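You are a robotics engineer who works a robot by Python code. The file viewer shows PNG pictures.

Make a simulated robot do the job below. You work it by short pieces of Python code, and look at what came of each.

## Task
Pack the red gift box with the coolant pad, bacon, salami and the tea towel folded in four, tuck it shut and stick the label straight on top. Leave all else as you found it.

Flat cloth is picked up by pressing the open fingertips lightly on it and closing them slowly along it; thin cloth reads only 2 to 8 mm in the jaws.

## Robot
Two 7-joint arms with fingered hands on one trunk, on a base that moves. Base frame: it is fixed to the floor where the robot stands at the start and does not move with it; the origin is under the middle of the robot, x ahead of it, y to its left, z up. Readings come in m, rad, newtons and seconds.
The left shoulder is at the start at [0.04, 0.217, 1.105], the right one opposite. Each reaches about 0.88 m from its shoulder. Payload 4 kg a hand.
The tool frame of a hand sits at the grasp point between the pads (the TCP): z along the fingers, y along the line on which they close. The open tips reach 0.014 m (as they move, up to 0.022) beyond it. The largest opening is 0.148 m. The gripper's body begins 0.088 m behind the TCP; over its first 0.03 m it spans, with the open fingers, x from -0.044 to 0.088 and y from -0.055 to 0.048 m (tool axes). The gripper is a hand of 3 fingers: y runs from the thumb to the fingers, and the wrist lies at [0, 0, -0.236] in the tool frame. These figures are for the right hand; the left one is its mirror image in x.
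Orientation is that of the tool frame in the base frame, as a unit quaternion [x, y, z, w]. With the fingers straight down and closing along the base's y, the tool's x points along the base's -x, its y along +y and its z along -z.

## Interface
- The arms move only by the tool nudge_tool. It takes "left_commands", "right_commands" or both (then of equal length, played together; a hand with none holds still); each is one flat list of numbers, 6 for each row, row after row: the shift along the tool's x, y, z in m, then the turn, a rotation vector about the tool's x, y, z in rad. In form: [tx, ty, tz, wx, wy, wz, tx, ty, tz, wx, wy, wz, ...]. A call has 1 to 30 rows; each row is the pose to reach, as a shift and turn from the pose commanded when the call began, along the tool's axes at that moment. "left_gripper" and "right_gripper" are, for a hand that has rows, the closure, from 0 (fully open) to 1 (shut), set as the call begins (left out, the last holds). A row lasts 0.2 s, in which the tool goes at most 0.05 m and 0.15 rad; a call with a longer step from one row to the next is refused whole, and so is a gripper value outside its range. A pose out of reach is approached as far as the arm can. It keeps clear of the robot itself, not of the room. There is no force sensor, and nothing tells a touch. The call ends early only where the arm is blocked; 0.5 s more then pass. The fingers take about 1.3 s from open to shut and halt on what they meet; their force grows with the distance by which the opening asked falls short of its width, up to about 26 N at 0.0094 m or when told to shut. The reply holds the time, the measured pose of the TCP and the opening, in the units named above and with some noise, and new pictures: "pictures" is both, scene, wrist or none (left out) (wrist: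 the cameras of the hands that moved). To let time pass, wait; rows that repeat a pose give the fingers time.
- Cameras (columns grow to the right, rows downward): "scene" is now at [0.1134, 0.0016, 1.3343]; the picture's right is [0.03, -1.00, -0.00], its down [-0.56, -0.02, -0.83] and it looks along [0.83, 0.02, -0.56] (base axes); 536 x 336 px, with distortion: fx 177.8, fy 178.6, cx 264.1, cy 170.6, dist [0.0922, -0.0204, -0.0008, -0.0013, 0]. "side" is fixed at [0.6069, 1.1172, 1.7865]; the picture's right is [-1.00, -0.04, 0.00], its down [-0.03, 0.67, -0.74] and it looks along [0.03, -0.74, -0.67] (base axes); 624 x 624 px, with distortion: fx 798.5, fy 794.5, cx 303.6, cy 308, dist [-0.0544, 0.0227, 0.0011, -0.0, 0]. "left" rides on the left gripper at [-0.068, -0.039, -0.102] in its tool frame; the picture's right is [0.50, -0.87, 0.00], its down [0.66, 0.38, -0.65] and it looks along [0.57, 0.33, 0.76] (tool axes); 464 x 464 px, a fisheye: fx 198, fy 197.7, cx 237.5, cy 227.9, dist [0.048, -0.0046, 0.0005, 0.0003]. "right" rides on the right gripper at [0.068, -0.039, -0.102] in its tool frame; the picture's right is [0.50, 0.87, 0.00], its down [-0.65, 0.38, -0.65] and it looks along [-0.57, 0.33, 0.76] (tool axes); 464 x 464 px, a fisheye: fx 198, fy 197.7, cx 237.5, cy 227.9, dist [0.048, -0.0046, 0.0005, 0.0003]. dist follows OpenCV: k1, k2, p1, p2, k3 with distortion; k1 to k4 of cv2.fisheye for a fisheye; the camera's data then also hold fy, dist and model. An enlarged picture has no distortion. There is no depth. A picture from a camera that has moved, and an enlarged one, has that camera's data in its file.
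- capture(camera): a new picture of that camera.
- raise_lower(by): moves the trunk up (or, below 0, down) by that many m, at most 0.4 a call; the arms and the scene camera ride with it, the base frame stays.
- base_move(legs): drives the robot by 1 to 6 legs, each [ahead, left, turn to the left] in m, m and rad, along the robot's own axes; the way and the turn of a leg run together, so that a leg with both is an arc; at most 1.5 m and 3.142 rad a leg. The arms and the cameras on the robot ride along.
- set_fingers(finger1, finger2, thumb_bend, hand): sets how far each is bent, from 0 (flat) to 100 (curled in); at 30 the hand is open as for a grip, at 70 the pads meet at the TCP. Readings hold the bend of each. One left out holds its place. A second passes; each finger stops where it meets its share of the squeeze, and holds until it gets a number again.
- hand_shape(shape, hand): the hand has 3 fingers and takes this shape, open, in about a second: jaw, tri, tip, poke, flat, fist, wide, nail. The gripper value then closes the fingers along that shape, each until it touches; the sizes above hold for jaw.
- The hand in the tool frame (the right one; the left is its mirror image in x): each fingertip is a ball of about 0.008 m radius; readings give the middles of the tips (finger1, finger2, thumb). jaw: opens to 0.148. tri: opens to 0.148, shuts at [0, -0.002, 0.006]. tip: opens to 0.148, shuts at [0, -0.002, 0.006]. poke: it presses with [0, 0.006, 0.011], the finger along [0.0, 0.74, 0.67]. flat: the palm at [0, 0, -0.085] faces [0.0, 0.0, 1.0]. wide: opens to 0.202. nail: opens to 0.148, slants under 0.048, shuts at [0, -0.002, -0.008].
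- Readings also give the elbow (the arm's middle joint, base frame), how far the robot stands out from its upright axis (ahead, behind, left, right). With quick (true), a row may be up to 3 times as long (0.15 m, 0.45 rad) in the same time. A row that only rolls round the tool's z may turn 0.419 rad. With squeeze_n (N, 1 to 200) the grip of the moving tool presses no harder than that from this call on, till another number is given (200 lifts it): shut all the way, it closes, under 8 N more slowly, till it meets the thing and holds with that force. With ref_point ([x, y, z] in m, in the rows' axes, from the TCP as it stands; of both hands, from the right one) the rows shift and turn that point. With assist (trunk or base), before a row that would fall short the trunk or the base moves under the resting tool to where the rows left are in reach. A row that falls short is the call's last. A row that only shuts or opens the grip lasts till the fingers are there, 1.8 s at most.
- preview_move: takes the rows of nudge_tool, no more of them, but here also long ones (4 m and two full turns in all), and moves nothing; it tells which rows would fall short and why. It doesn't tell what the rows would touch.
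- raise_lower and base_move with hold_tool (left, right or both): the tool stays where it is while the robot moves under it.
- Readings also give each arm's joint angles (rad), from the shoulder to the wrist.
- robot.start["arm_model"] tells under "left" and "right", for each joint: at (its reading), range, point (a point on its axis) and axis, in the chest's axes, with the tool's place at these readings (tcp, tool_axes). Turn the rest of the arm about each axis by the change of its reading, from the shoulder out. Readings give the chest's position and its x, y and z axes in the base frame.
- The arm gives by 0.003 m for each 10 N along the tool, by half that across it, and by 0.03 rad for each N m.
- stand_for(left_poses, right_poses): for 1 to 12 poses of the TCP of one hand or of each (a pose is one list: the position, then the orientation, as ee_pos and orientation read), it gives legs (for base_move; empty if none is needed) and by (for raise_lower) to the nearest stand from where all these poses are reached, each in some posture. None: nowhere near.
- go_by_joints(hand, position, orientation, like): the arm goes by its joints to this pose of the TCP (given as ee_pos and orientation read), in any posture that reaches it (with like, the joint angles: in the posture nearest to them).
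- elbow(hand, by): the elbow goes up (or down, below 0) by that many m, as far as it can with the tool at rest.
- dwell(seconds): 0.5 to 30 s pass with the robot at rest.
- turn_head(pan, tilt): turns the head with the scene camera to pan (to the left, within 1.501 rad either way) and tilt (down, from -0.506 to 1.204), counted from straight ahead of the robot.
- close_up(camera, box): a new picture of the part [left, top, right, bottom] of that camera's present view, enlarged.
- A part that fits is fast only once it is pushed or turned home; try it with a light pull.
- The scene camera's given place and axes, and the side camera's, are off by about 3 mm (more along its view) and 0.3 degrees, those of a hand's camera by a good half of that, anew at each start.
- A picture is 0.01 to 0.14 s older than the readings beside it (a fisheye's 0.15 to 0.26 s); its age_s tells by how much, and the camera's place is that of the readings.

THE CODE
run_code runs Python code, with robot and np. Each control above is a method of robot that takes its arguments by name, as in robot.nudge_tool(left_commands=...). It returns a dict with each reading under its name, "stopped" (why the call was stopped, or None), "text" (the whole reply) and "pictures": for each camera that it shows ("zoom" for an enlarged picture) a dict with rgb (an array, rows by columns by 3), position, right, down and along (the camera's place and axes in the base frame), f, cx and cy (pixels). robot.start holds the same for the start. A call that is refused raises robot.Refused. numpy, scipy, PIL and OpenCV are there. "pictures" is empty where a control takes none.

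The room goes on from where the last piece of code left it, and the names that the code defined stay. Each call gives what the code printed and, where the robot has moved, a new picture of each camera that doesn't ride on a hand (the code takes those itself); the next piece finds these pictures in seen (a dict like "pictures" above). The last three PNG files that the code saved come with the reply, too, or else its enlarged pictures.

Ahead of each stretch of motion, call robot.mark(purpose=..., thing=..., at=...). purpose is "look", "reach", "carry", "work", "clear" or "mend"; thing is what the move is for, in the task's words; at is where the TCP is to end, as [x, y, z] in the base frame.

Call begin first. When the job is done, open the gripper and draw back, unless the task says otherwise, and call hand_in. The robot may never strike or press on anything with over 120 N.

Request:
begin()

```text
The code runs in /workdir/runs/start0.
t: 0.0
left_ee_pos: [0.4324, 0.2291, 1.0283]
left_orientation: [0.0, 1.0, -0.001, -0.001]
left_width: 0.148
left_shape: jaw
left_bend: [30.0, 30.0, 30.0]
left_fingertips: [[-0.0707, 0.0409, 0.0061], [0.0706, 0.0417, 0.0059], [-0.0003, -0.0822, 0.0063]]
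left_joint angles: [1.868, 0.824, -1.435, 1.937, -2.087, 2.297, -1.241]
left_elbow: [0.2975, 0.4638, 1.1915]
right_ee_pos: [0.3602, -0.4436, 1.0232]
right_orientation: [0.0, 1.0, 0.0, -0.001]
right_width: 0.1479
right_shape: jaw
right_bend: [30.0, 30.0, 30.0]
right_fingertips: [[0.0707, 0.0416, 0.0054], [-0.0708, 0.041, 0.0055], [0.0002, -0.0826, 0.0062]]
right_joint angles: [-0.112, 2.126, 0.143, 1.944, -1.548, 1.66, 1.466]
right_elbow: [0.0923, -0.5257, 1.295]
trunk travel left (down, up): [-0.275, 0.231]
robot x, y, heading: [0.0011, -0.0006, 0.006]
stands out: [0.526, 0.276, 0.532, 0.604]
chest position: [0.0038, -0.001, 1.1048]
chest axes: [[1.0, 0.0, -0.0035], [0.0, 1.0, 0.0007], [0.0035, -0.0007, 1.0]]
head pan, tilt: [0.028, 0.588]
at 0 s; pictures: scene, side
```

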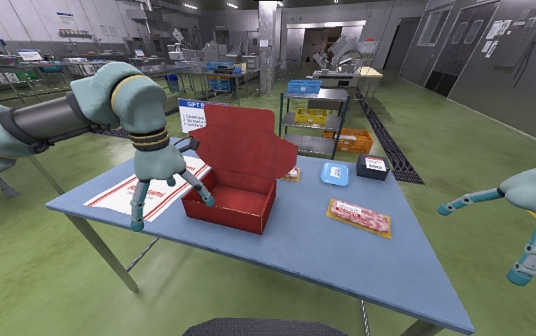

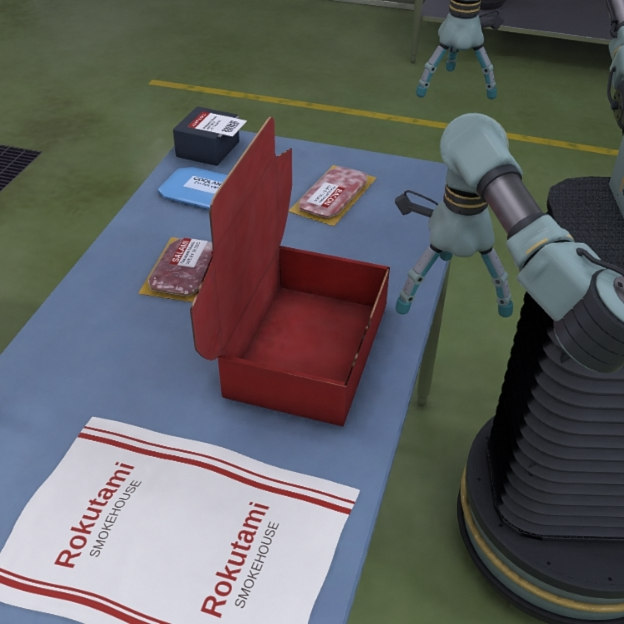

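```python
import json, os
from PIL import Image
print(robot.start.keys())
print({k:(v if k not in ('pictures','text') else '...') for k,v in robot.start.items()})
for k,p in robot.start['pictures'].items(): print(k,{a:b for a,b in p.items() if a!='rgb'})
r=robot.close_up(camera='scene',box=[160,85,240,145])
print(r['text'])
print({a:b for a,b in r['pictures']['zoom'].items() if a!='rgb'}, r['pictures']['zoom']['rgb'].shape)
r=robot.close_up(camera='scene',box=[170,90,320,245])
r=robot.close_up(camera='side',box=[170,100,410,440])
```

```text
dict_keys(['stopped', 'text', 't', 'left_ee_pos', 'left_orientation', 'left_width', 'left_shape', 'left_bend', 'left_fingertips', 'left_joint angles', 'left_elbow', 'right_ee_pos', 'right_orientation', 'right_width', 'right_shape', 'right_bend', 'right_fingertips', 'right_joint angles', 'right_elbow', 'trunk travel left (down, up)', 'robot x, y, heading', 'stands out', 'chest position', 'chest axes', 'head pan, tilt', 'pictures', 'arm_model'])
{'stopped': None, 'text': '...', 't': 0.0, 'left_ee_pos': [0.4324, 0.2291, 1.0283], 'left_orientation': [0.0, 1.0, -0.001, -0.001], 'left_width': 0.148, 'left_shape': 'jaw', 'left_bend': [30.0, 30.0, 30.0], 'left_fingertips': [[-0.0707, 0.0409, 0.0061], [0.0706, 0.0417, 0.0059], [-0.0003, -0.0822, 0.0063]], 'left_joint angles': [1.868, 0.824, -1.435, 1.937, -2.087, 2.297, -1.241], 'left_elbow': [0.2975, 0.4638, 1.1915], 'right_ee_pos': [0.3602, -0.4436, 1.0232], 'right_orientation': [0.0, 1.0, 0.0, -0.001], 'right_width': 0.1479, 'right_shape': 'jaw', 'right_bend': [30.0, 30.0, 30.0], 'right_fingertips': [[0.0707, 0.0416, 0.0054], [-0.0708, 0.041, 0.0055], [0.0002, -0.0826, 0.0062]], 'right_joint angles': [-0.112, 2.126, 0.143, 1.944, -1.548, 1.66, 1.466], 'right_elbow': [0.0923, -0.5257, 1.295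], 'trunk travel left (down, up)': [-0.275, 0.231], 'robot x, y, heading': [0.0011, -0.0006, 0.006], 'stands out': [0.526, 0.276, 0.532, 0.604], 'chest position': [0.0038, -0.001, 1.1048], 'chest axes': [[1.0, 0.0, -0.0035], [0.0, 1.0, 0.0007], [0.0035, -0.0007, 1.0]], 'head pan, tilt': [0.028, 0.588], 'pictures': '...', 'arm_model': {'left': {'at': [1.86733, 0.8231, -1.43396, 1.93766, -2.08794, 2.29703, -1.24023], 'range': [[-1.15192, 2.96706], [-0.40143, 2.56563], [-2.56563, 2.56563], [0.03491, 2.51327], [-2.86234, 2.86234], [-2.86234, 2.86234], [-3.00197, 3.00197]], 'point': [[0.0362, 0.1471, 0.0009], [0.0362, 0.2173, 0.0008], [0.1073, 0.2976, 0.0228], [0.2931, 0.4649, 0.0844], [0.3519, 0.3989, 0.116], [0.4231, 0.2305, 0.1633], [0.4234, 0.2305, 0.1083]], 'axis': [[0.0, -1.0, 0.0007], [-0.2955, 0.0006, 0.9553], [-0.6496, -0.7333, -0.2004], [0.3883, -0.0934, -0.9168], [-0.377, 0.8917, -0.2505], [0.2781, 0.8194, 0.5013], [-0.0059, 0.0006, 1.0]], 'slides': [False, False, False, False, False, False, False], 'tcp': [0.4245, 0.2304, -0.0723], 'tool_axes': [[-1.0, -0.0001, -0.0059], [-0.0001, 1.0, -0.0006], [0.0059, -0.0006, -1.0]]}, 'right': {'at': [-0.11118, 2.12633, 0.14259, 1.94377, -1.54828, 1.65946, 1.46677], 'range': [[-1.15192, 2.96706], [-0.40143, 2.56563], [-2.56563, 2.56563], [0.03491, 2.51327], [-2.86234, 2.86234], [-2.86234, 2.86234], [-3.00197, 3.00197]], 'point': [[0.0362, -0.1457, 0.001], [0.0362, -0.2158, 0.0011], [0.0424, -0.3089, 0.0586], [0.0869, -0.5238, 0.1932], [0.1801, -0.513, 0.1922], [0.3516, -0.4413, 0.1584], [0.3519, -0.4414, 0.1034]], 'axis': [[0.0, -1.0, 0.0007], [-0.9942, 0.0001, 0.1076], [0.0567, -0.8493, 0.5249], [-0.0509, 0.5226, 0.8511], [0.9079, 0.3793, -0.1786], [0.0928, 0.8609, -0.5002], [0.006, -0.0006, -1.0]], 'slides': [False, False, False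, False, False, False, False], 'tcp': [0.353, -0.4415, -0.0773], 'tool_axes': [[-1.0, -0.0002, -0.006], [-0.0002, 1.0, -0.0006], [0.006, -0.0006, -1.0]]}}}
scene {'position': array([0.1134, 0.0016, 1.3343]), 'right': array([ 2.840e-02, -9.996e-01, -8.000e-04]), 'down': array([-0.5578, -0.0152, -0.8298]), 'along': array([ 0.8295,  0.024 , -0.558 ]), 'f': 177.8, 'cx': 264.1, 'cy': 170.6, 'fy': 178.6, 'dist': array([ 0.0922, -0.0204, -0.0008, -0.0013,  0.    ]), 'model': 'radial', 'age_s': 0.042}
right {'position': array([ 0.2924, -0.4821,  1.1259]), 'right': array([-0.5008,  0.8655,  0.0011]), 'down': array([0.6561, 0.3789, 0.6526]), 'along': array([ 0.5645,  0.3276, -0.7577]), 'f': 198.0, 'cx': 237.5, 'cy': 227.9, 'fy': 197.7, 'dist': array([ 0.048 , -0.0046,  0.0005,  0.0003]), 'model': 'fisheye', 'age_s': 0.187}
left {'position': array([0.4994, 0.1895, 1.1304]), 'right': array([-0.4994, -0.8664, -0.0022]), 'down': array([-0.6558,  0.3764,  0.6543]), 'along': array([-0.566 ,  0.3282, -0.7563]), 'f': 198.0, 'cx': 237.5, 'cy': 227.9, 'fy': 197.7, 'dist': array([ 0.048 , -0.0046,  0.0005,  0.0003]), 'model': 'fisheye', 'age_s': 0.186}
side {'position': array([0.6069, 1.1172, 1.7865]), 'right': array([-0.999 , -0.0441,  0.    ]), 'down': array([-0.0296,  0.67  , -0.7418]), 'along': array([ 0.0327, -0.7411, -0.6706]), 'f': 798.5, 'cx': 303.6, 'cy': 308.0, 'fy': 794.5, 'dist': array([-0.0544,  0.0227,  0.0011, -0.    ,  0.    ]), 'model': 'radial', 'age_s': 0.101}
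5.65 times; it has an f, cx and cy of its own
{'position': array([0.1134, 0.0016, 1.3343]), 'right': array([ 2.840e-02, -9.996e-01, -8.000e-04]), 'down': array([-0.5578, -0.0152, -0.8298]), 'along': array([ 0.8295,  0.024 , -0.558 ]), 'f': 1004.7, 'cx': 619.4, 'cy': 471.0, 'age_s': 0.042} (332, 536, 3)
at 0 s; pictures: 002_zoom.png, 003_zoom.png, 004_zoom.png
```

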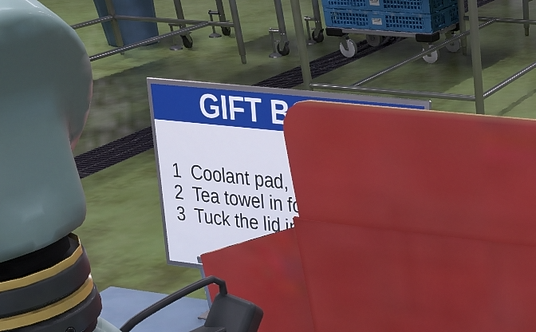

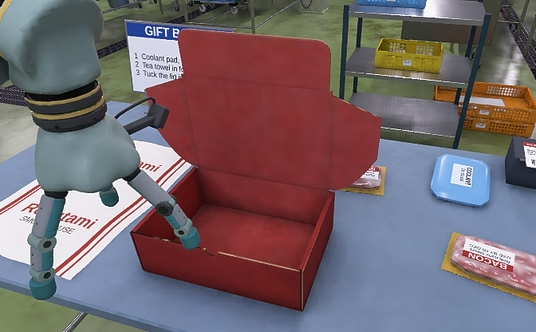

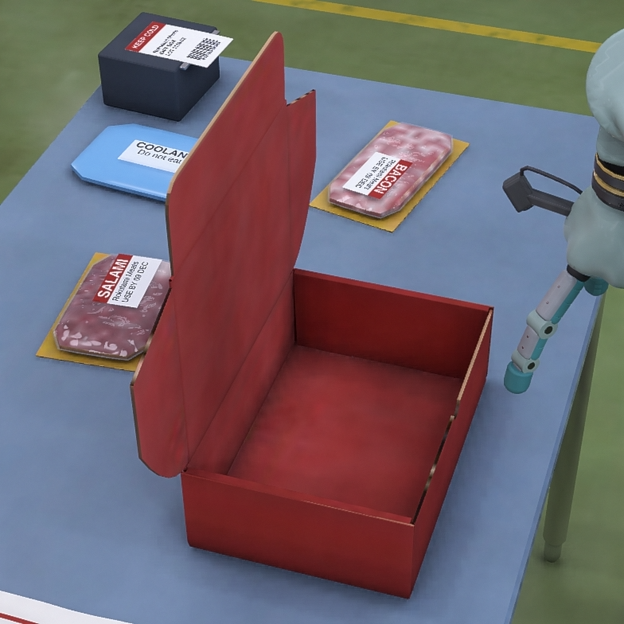

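```python
def save(p,name,scale=1):
    im=Image.fromarray(p['rgb'] if isinstance(p,dict) else p)
    if scale!=1: im=im.resize((int(im.width*scale),int(im.height*scale)),Image.LANCZOS)
    im.save(name)
L0=robot.capture(camera='left')['pictures']['left']
R0=robot.capture(camera='right')['pictures']['right']
S0=robot.capture(camera='scene')['pictures']['scene']
save(L0,'l.png',2);save(R0,'r.png',2);save(S0,'s.png',2.5)
```

```text
at 0 s; pictures: l.png, r.png, s.png
```

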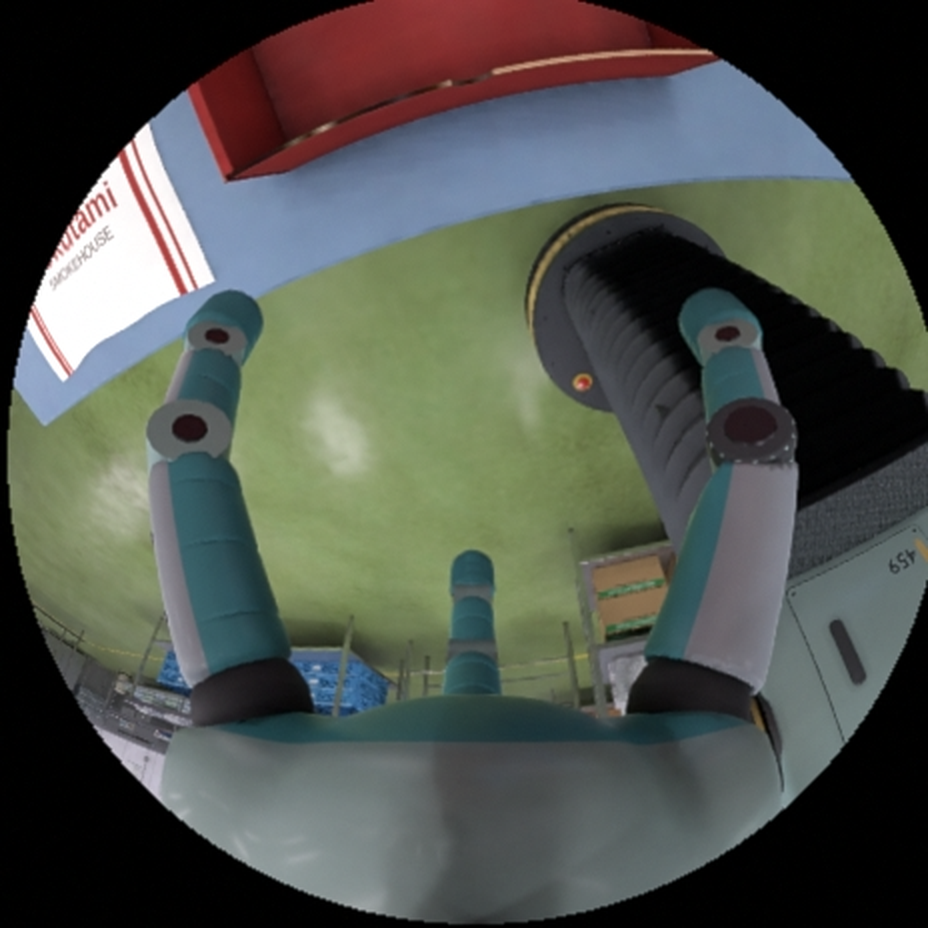

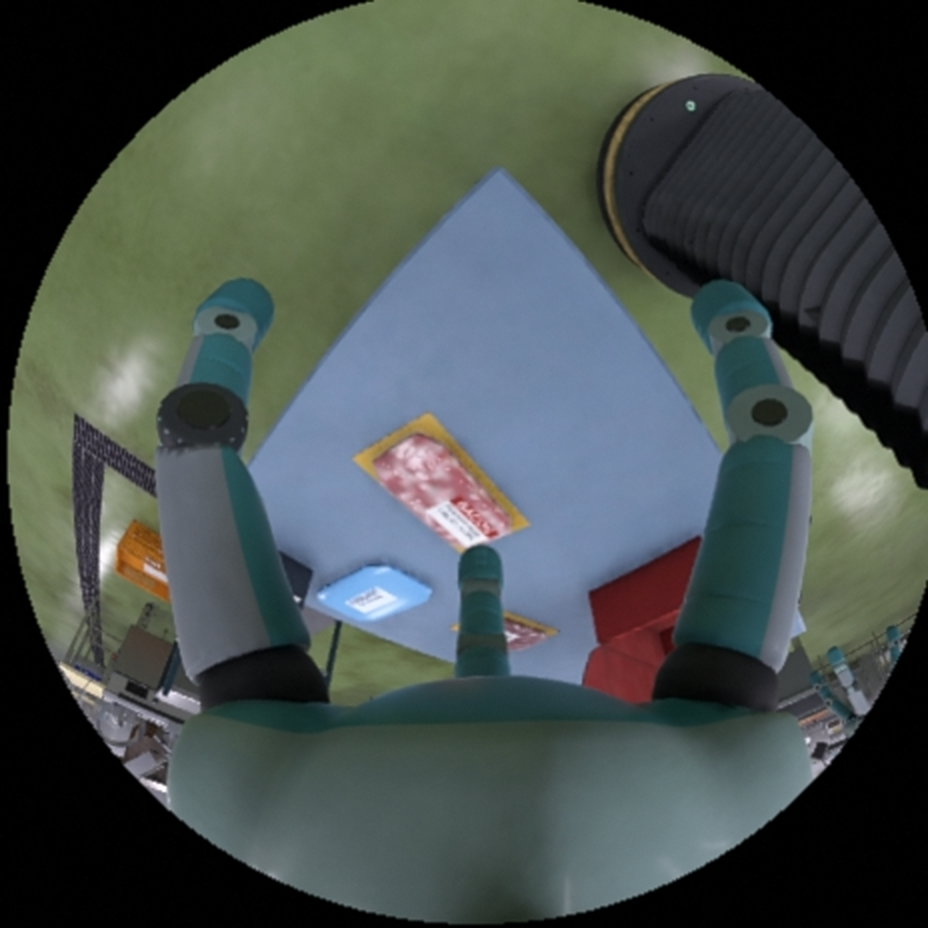

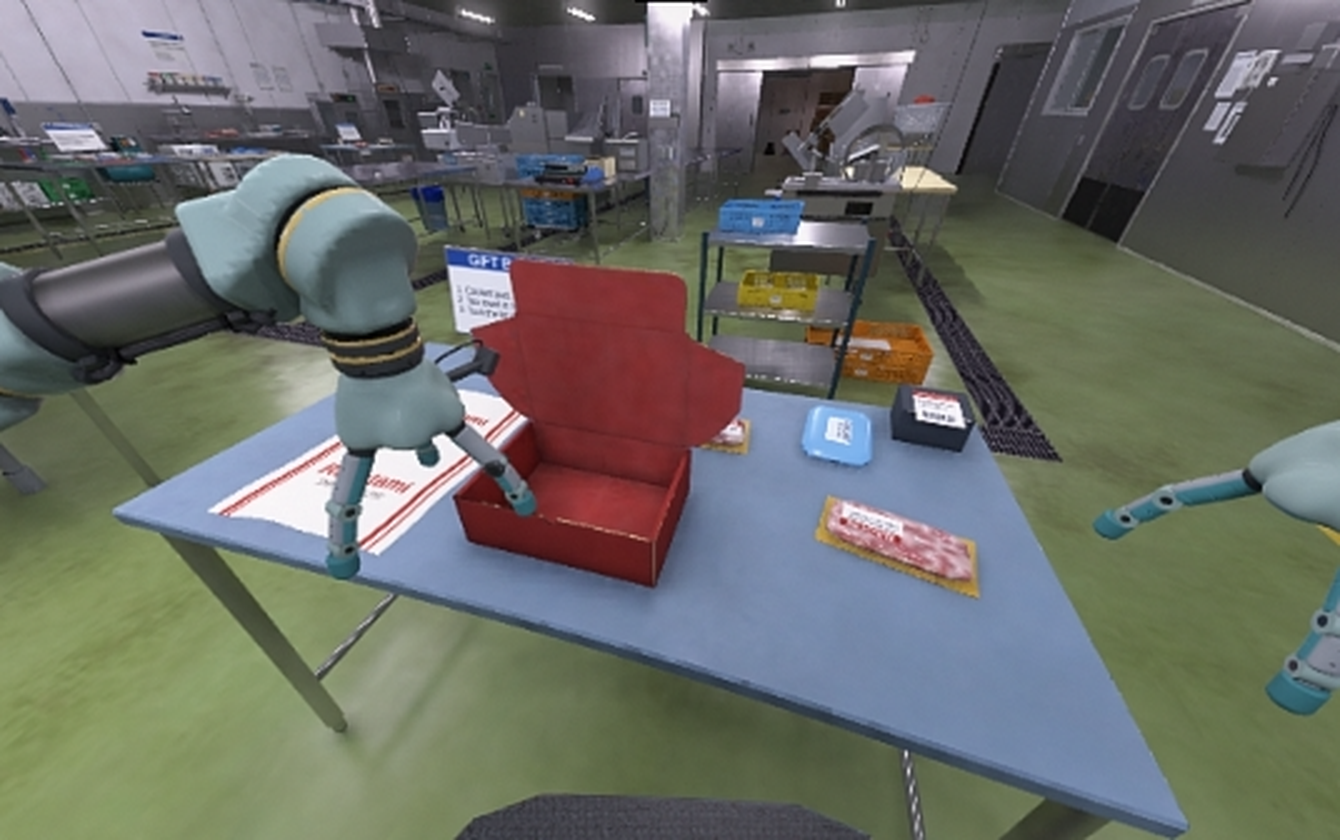

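```python
import cv2
from scipy.spatial.transform import Rotation as Rot
from PIL import ImageDraw
np.set_printoptions(precision=4,suppress=True,linewidth=160)
def Kof(p): return np.array([[p['f'],0,p['cx']],[0,p.get('fy',p['f']),p['cy']],[0,0,1.]])
def Rof(p): return np.array([p['right'],p['down'],p['along']],float)
def ray(p,uv):
    uv=np.array(uv,float).reshape(-1,1,2)
    if p.get('dist') is not None and p.get('model')=='fisheye':
        x=(uv[0,0,0]-p['cx'])/p['f']; y=(uv[0,0,1]-p['cy'])/p['fy']
        td=np.hypot(x,y); k=p['dist']; th=td
        for _ in range(20):
            f=th*(1+k[0]*th**2+k[1]*th**4+k[2]*th**6+k[3]*th**8)-td
            th-=f/(1+3*k[0]*th**2+5*k[1]*th**4+7*k[2]*th**6+9*k[3]*th**8)
        d=np.array([np.sin(th)*x/max(td,1e-9),np.sin(th)*y/max(td,1e-9),np.cos(th)])
    elif p.get('dist') is not None:
        n=cv2.undistortPointsIter(uv,Kof(p),np.array(p['dist'],float),None,None,(cv2.TERM_CRITERIA_COUNT|cv2.TERM_CRITERIA_EPS,100,1e-10))[0,0]
        d=np.array([n[0],n[1],1])
    else:
        d=np.array([(uv[0,0,0]-p['cx'])/p['f'],(uv[0,0,1]-p['cy'])/p.get('fy',p['f']),1])
    d=Rof(p).T@d
    return np.array(p['position'],float),d/np.linalg.norm(d)
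def proj(p,X):
    X=np.array(X,float).reshape(-1,3)
    c=(X-p['position'])@Rof(p).T
    if p.get('dist') is not None and p.get('model')=='fisheye':
        r=np.hypot(c[:,0],c[:,1]); th=np.arctan2(r,c[:,2]); k=p['dist']
        td=th*(1+k[0]*th**2+k[1]*th**4+k[2]*th**6+k[3]*th**8)
        return np.c_[p['cx']+p['f']*td*c[:,0]/np.maximum(r,1e-9),p['cy']+p['fy']*td*c[:,1]/np.maximum(r,1e-9)]
    x=c[:,0]/c[:,2];y=c[:,1]/c[:,2]
    if p.get('dist') is not None:
        k1,k2,p1,p2,k3=p['dist']; r2=x*x+y*y; s=1+k1*r2+k2*r2**2+k3*r2**3
        x,y=x*s+2*p1*x*y+p2*(r2+2*x*x),y*s+p1*(r2+2*y*y)+2*p2*x*y
    return np.c_[p['cx']+p['f']*x,p['cy']+p.get('fy',p['f'])*y]
def onz(p,uv,z):
    o,d=ray(p,uv); return o+d*(z-o[2])/d[2]
def tri(*obs):
    A=np.zeros((3,3));b=np.zeros(3);rs=[]
    for p,uv in obs:
        o,d=ray(p,uv);M=np.eye(3)-np.outer(d,d);A+=M;b+=M@o;rs.append((o,M))
    X=np.linalg.solve(A,b)
    return X,[round(float(np.linalg.norm(M@(X-o))),4) for o,M in rs]
def zoom(cam,box):
    return robot.close_up(camera=cam,box=[int(b) for b in box])['pictures']['zoom']
def grid(p,name,scale=2,step=50,marks=None):
    im=Image.fromarray(p['rgb']); im=im.resize((int(im.width*scale),int(im.height*scale)),Image.LANCZOS)
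    d=ImageDraw.Draw(im)
    if step:
      for x in range(0,p['rgb'].shape[1],step):
        d.line([((x+.5)*scale,0),((x+.5)*scale,8)],fill=(255,255,0)); d.text(((x+.5)*scale+2,8),str(x),fill=(255,255,0))
      for y in range(0,p['rgb'].shape[0],step):
        d.line([(0,(y+.5)*scale),(8,(y+.5)*scale)],fill=(255,255,0)); d.text((10,(y+.5)*scale-4),str(y),fill=(255,255,0))
    if marks is not None:
        for u,v in proj(p,marks):
            u=(u+.5)*scale;v=(v+.5)*scale
            d.ellipse([u-2,v-2,u+2,v+2],outline=(0,255,0))
    im.save(name)
ZA=zoom('scene',[172,150,300,240]); grid(ZA,'a.png')
ZB=zoom('side',[190,230,410,440]); grid(ZB,'b.png')
ZC=zoom('scene',[180,95,310,190]); grid(ZC,'c.png')
```

```text
at 0 s; pictures: a.png, b.png, c.png
```

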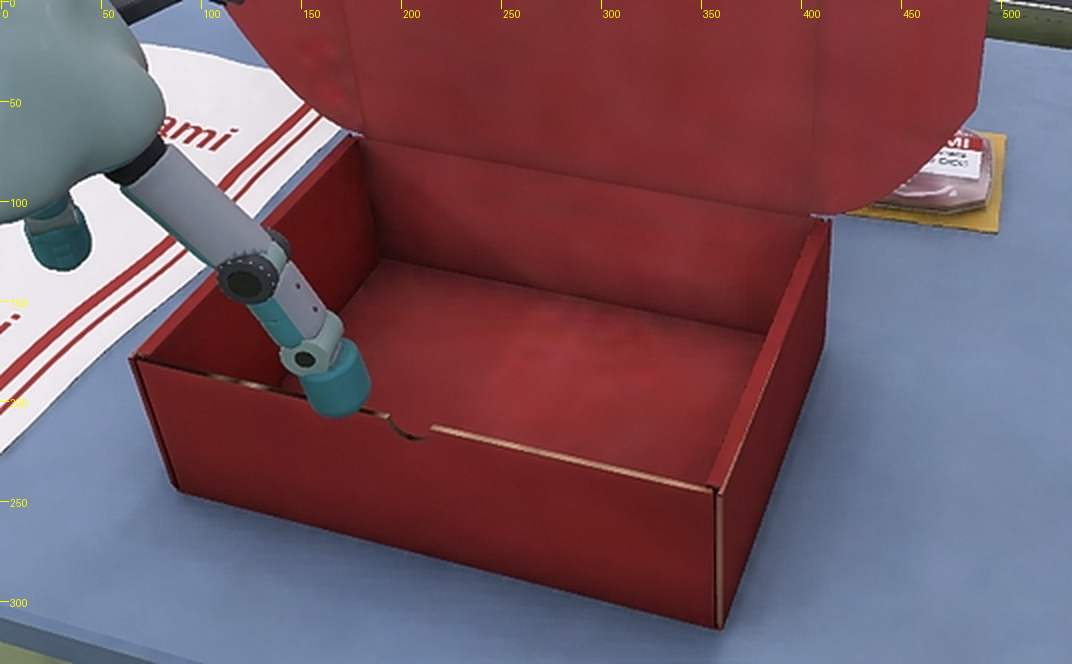

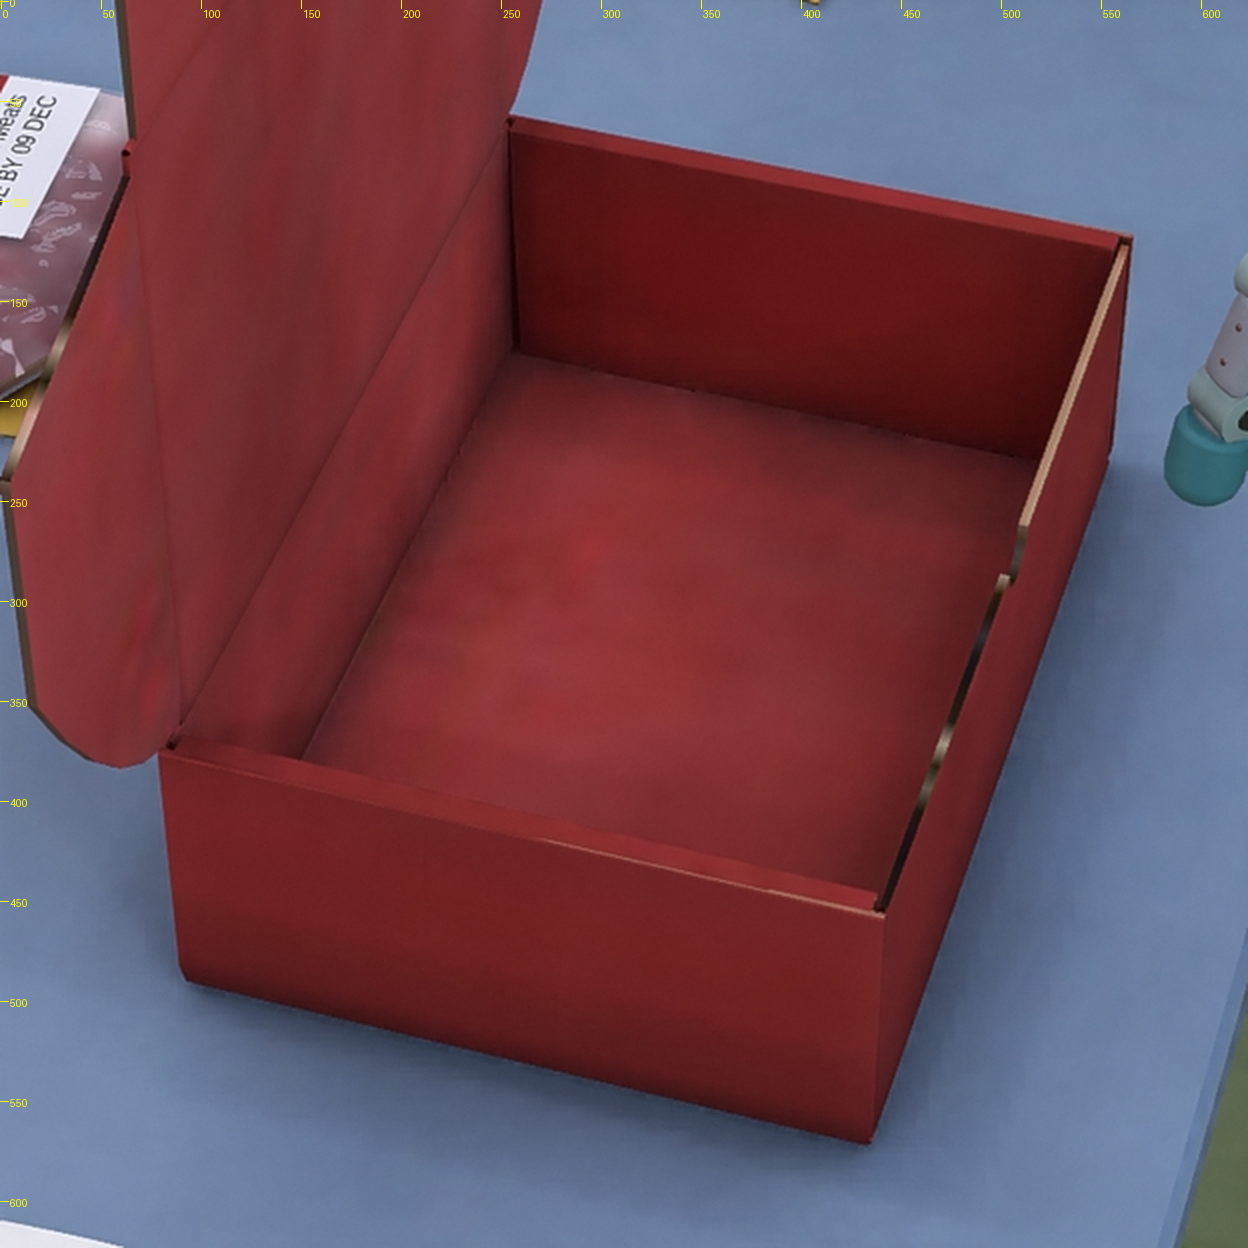

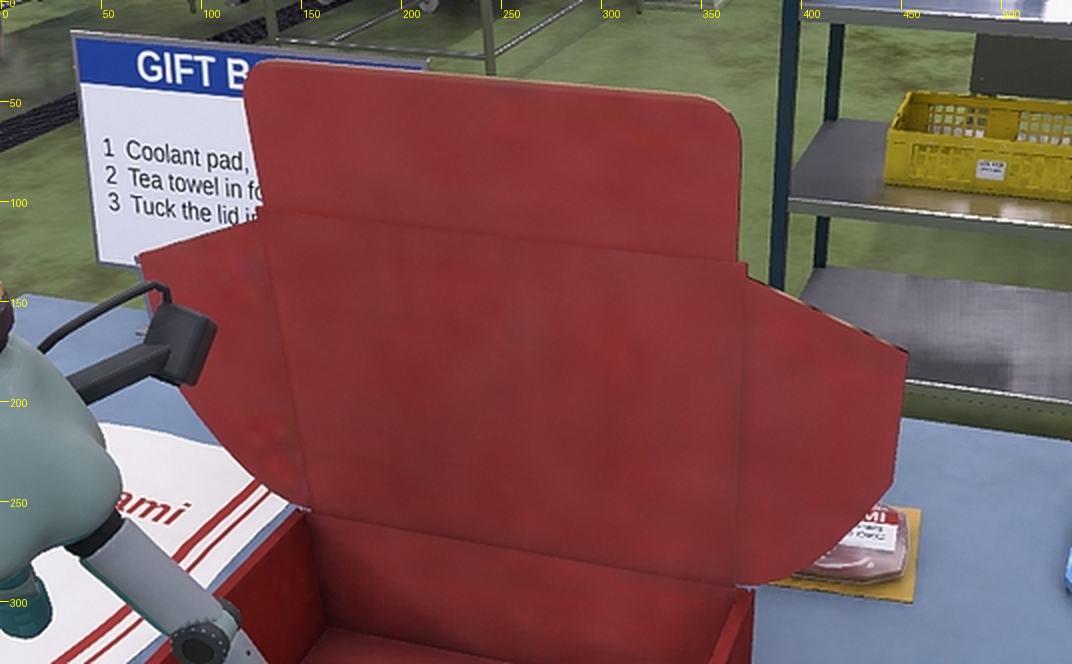

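```python
def h(u,v,s=2): return ((u+.5)/s-.5,(v+.5)/s-.5)
pts={'FLt':((130,356),(884,914)),'FRt':((722,490),(1132,237)),'FLb':((178,490),(871,1143)),'FRb':((722,629),(1109,462)),'BLt':((350,135),(160,750)),'BRt':((832,220),(511,116)),'notchR':((432,428),(1023,526)),'notchL':((389,415),(1004,577))}
BX={}
for k,(a,b) in pts.items():
    BX[k],e=tri((ZA,h(*a)),(ZB,h(*b))); print(k,BX[k],e)
ZD=zoom('side',[130,100,350,380]); grid(ZD,'a.png')
ZE=zoom('side',[150,95,270,215]); grid(ZE,'b.png')
ZF=zoom('scene',[312,145,400,195]); grid(ZF,'c.png')
```

```text
FLt [0.5797 0.3068 0.8981] [0.0005, 0.0005]
FRt [0.5039 0.0204 0.8984] [0.0004, 0.0004]
FLb [0.5803 0.3066 0.8039] [0.0009, 0.0009]
FRb [0.5044 0.021  0.8045] [0.0, 0.0]
BLt [0.778  0.2545 0.8967] [0.0004, 0.0004]
BRt [ 0.7003 -0.0327  0.8972] [0.0006, 0.0006]
notchR [0.5396 0.1525 0.8961] [0.0002, 0.0002]
notchL [0.5459 0.1739 0.8965] [0.0005, 0.0005]
at 0 s; pictures: a.png, b.png, c.png
```

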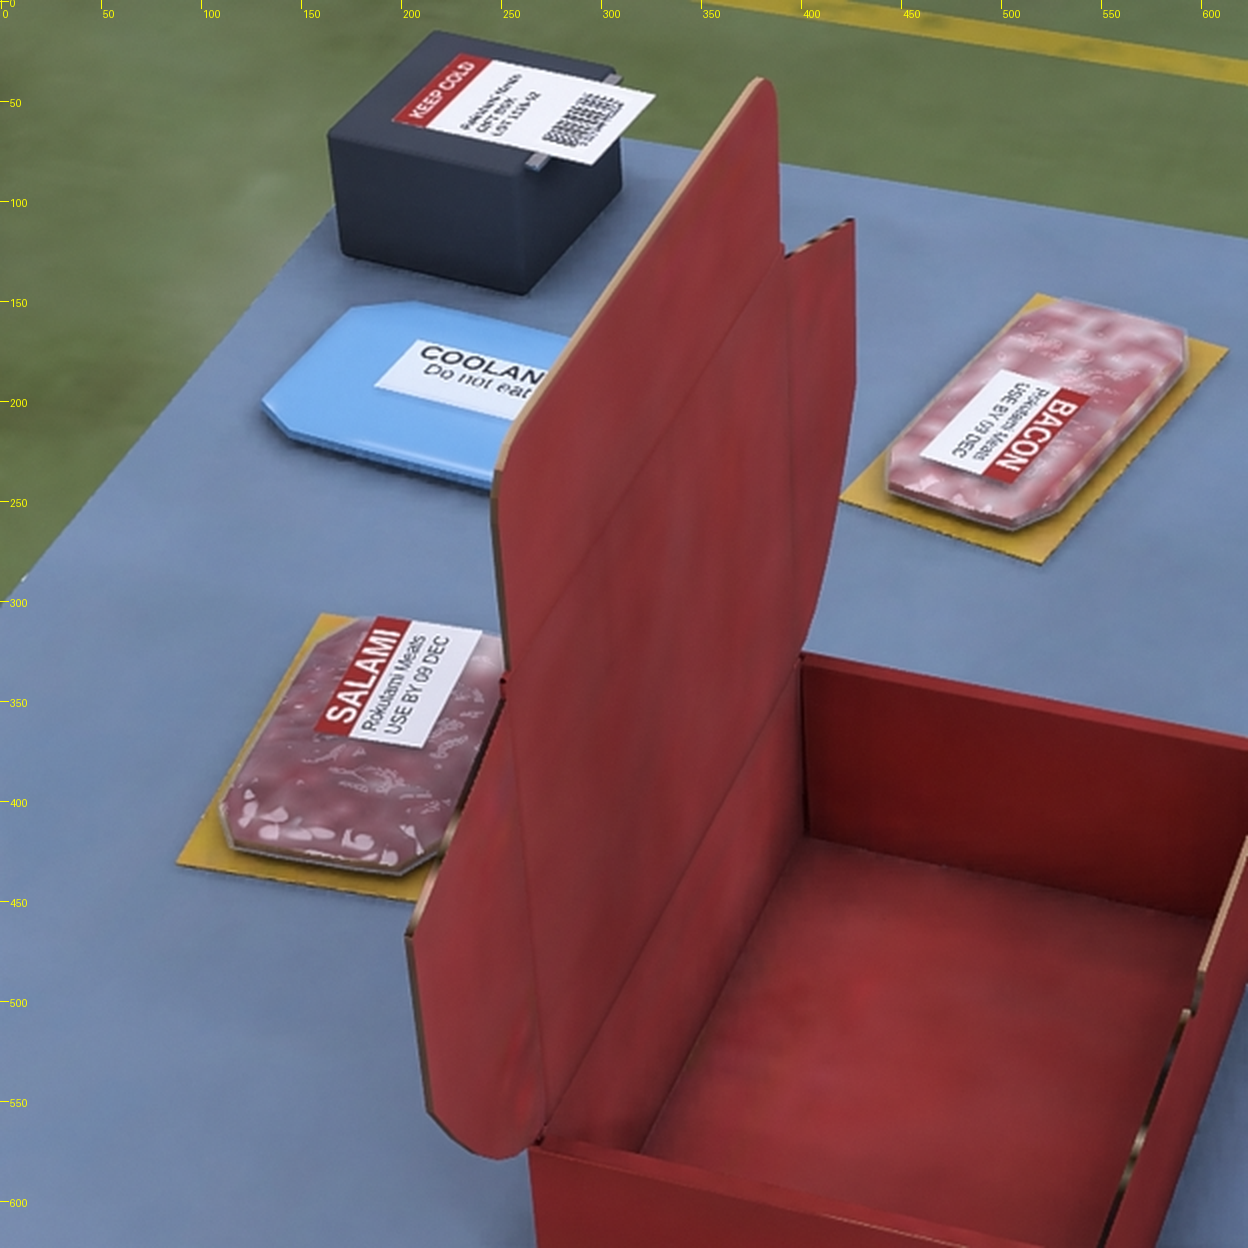

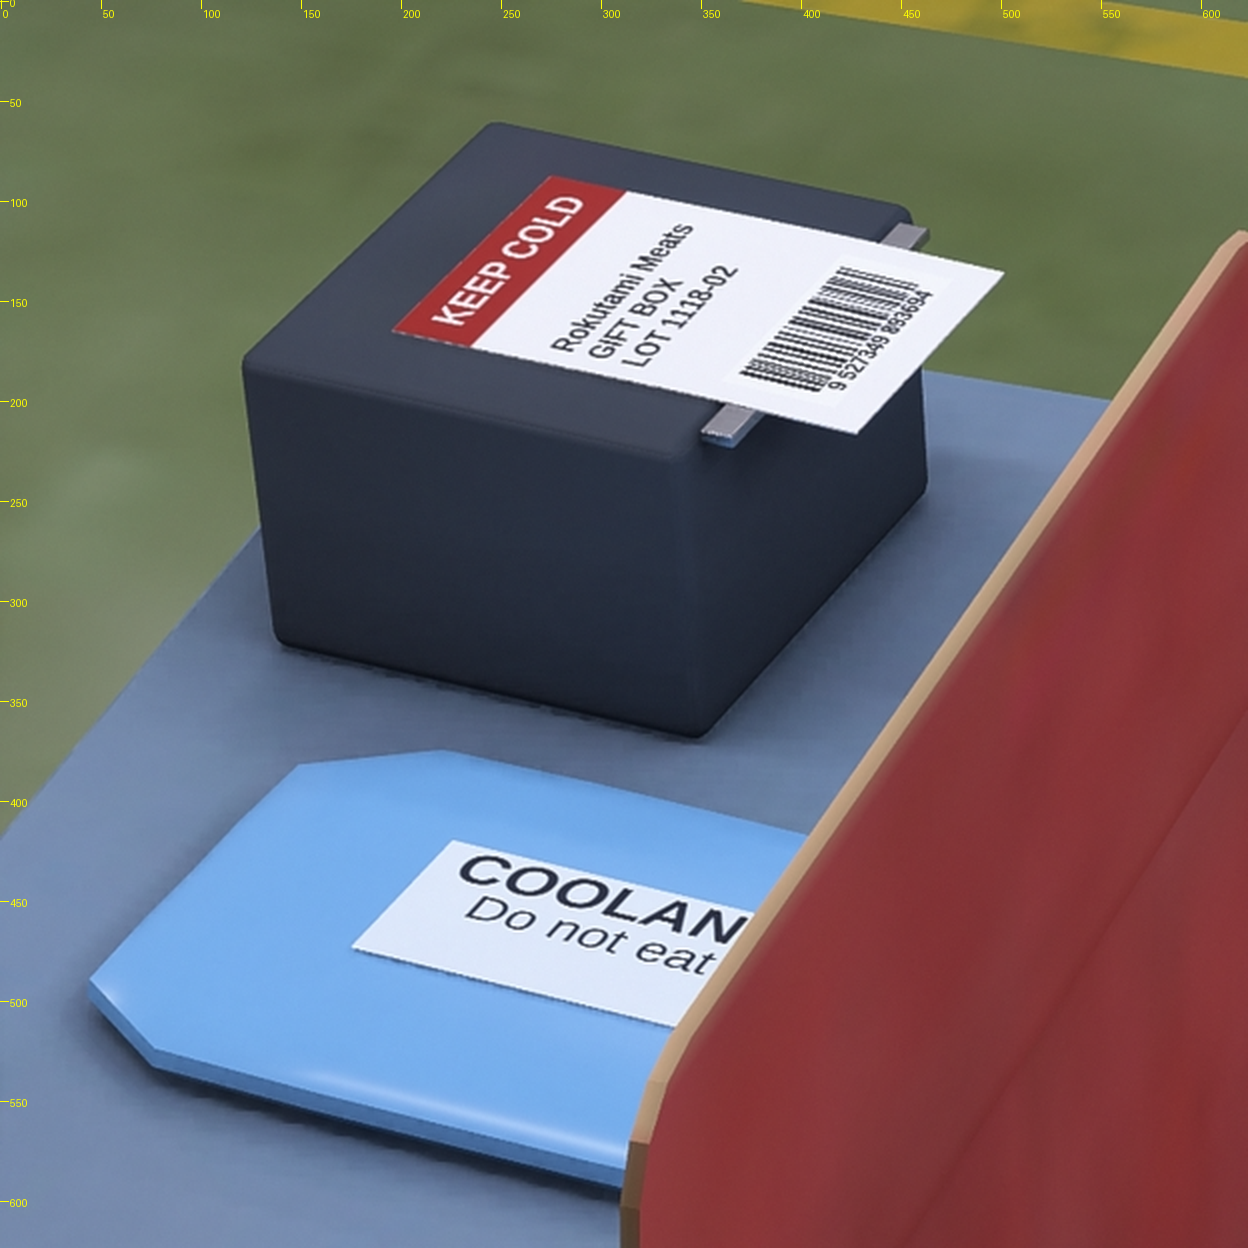

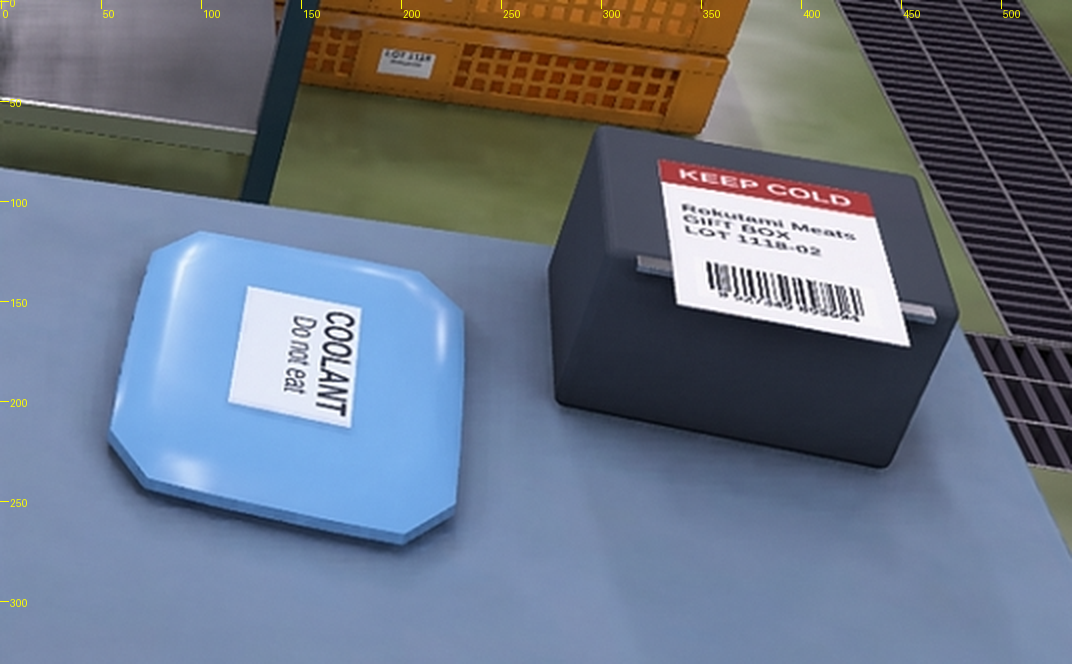

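```python
ZT=0.804
def T(name,*obs):
    X,e=tri(*[(p,h(*uv)) for p,uv in obs]); print(name,X,e); return X
lab=[T('label',(ZE,a),(ZF,b)) for a,b in [((392,331),(658,160)),((551,176),(868,194)),((1004,272),(911,346)),((858,434),(677,304))]]
print(np.linalg.norm(lab[0]-lab[1]),np.linalg.norm(lab[1]-lab[2]))
T('bar l',(ZE,(733,440)),(ZF,(638,268)));T('bar r',(ZE,(929,232)),(ZF,(935,318)))
T('disp bot',(ZE,(700,737)),(ZF,(558,403)));T('disp bot r',(ZE,(927,488)),(ZF,(886,467)))
for a,b in [((352,947),(247,287)),((453,840),(361,307))]: T('cool label',(ZE,a),(ZF,b))
for a,b in [((90,979),(200,232)),((154,1048),(152,251)),((300,764),(420,271)),((440,750),(464,310))]: T('cool corner',(ZE,a),(ZF,b))
# lid
T('lid right flap tip',(ZD,(853,220)),(ZC,(908,351)))
T('lid right flap 2',(ZD,(856,388)),(ZC,(892,483)))
T('lid right top',(ZD,(783,243)),(ZC,(747,263)))
T('lid left top',(ZD,(505,680)),(ZC,(257,207)))
T('lid left flap tip',(ZD,(410,935)),(ZC,(139,256)))
T('front flap R',(ZD,(760,79)),(ZC,(703,96)))
T('front flap L',(ZD,(512,437)),(ZC,(270,61)))
ZG=zoom('scene',[318,190,400,245]); grid(ZG,'a.png')
ZH=zoom('side',[0,400,380,624]); grid(ZH,'b.png')
ZI=zoom('scene',[40,130,230,240]); grid(ZI,'c.png')
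```

```text
label [ 0.9428 -0.4923  0.8767] [0.0029, 0.0029]
label [ 0.9173 -0.5636  0.8769] [0.003, 0.003]
label [ 0.8097 -0.5253  0.8763] [0.003, 0.003]
label [ 0.8346 -0.4531  0.8764] [0.0027, 0.0027]
0.07576110840482406 0.11419813425565703
bar l [ 0.8617 -0.4508  0.8753] [0.003, 0.003]
bar r [ 0.8286 -0.5436  0.876 ] [0.0029, 0.0029]
disp bot [ 0.8734 -0.4453  0.8038] [0.0026, 0.0026]
disp bot r [ 0.8339 -0.5544  0.8041] [0.0028, 0.0028]
cool label [ 0.9329 -0.3357  0.8188] [0.0025, 0.0025]
cool label [ 0.9176 -0.3778  0.8192] [0.0022, 0.0022]
cool corner [ 0.9894 -0.3325  0.8113] [0.0024, 0.0024]
cool corner [ 0.9711 -0.3067  0.812 ] [0.0021, 0.0021]
cool corner [ 0.9581 -0.4175  0.8121] [0.0024, 0.0024]
cool corner [ 0.9283 -0.4256  0.8116] [0.0023, 0.0023]
lid right flap tip [ 0.6817 -0.1012  1.0595] [0.0012, 0.0012]
lid right flap 2 [ 0.6814 -0.1004  0.9824] [0.0003, 0.0003]
lid right top [ 0.7028 -0.0216  1.0961] [0.0016, 0.0016]
lid left top [0.773  0.2425 1.0957] [0.0004, 0.0004]
lid left flap tip [0.7944 0.3237 1.0587] [0.0009, 0.0009]
front flap R [0.7075 0.0011 1.1754] [0.0019, 0.0019]
front flap L [0.7678 0.2203 1.1733] [0.0002, 0.0002]
at 0 s; pictures: a.png, b.png, c.png
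```

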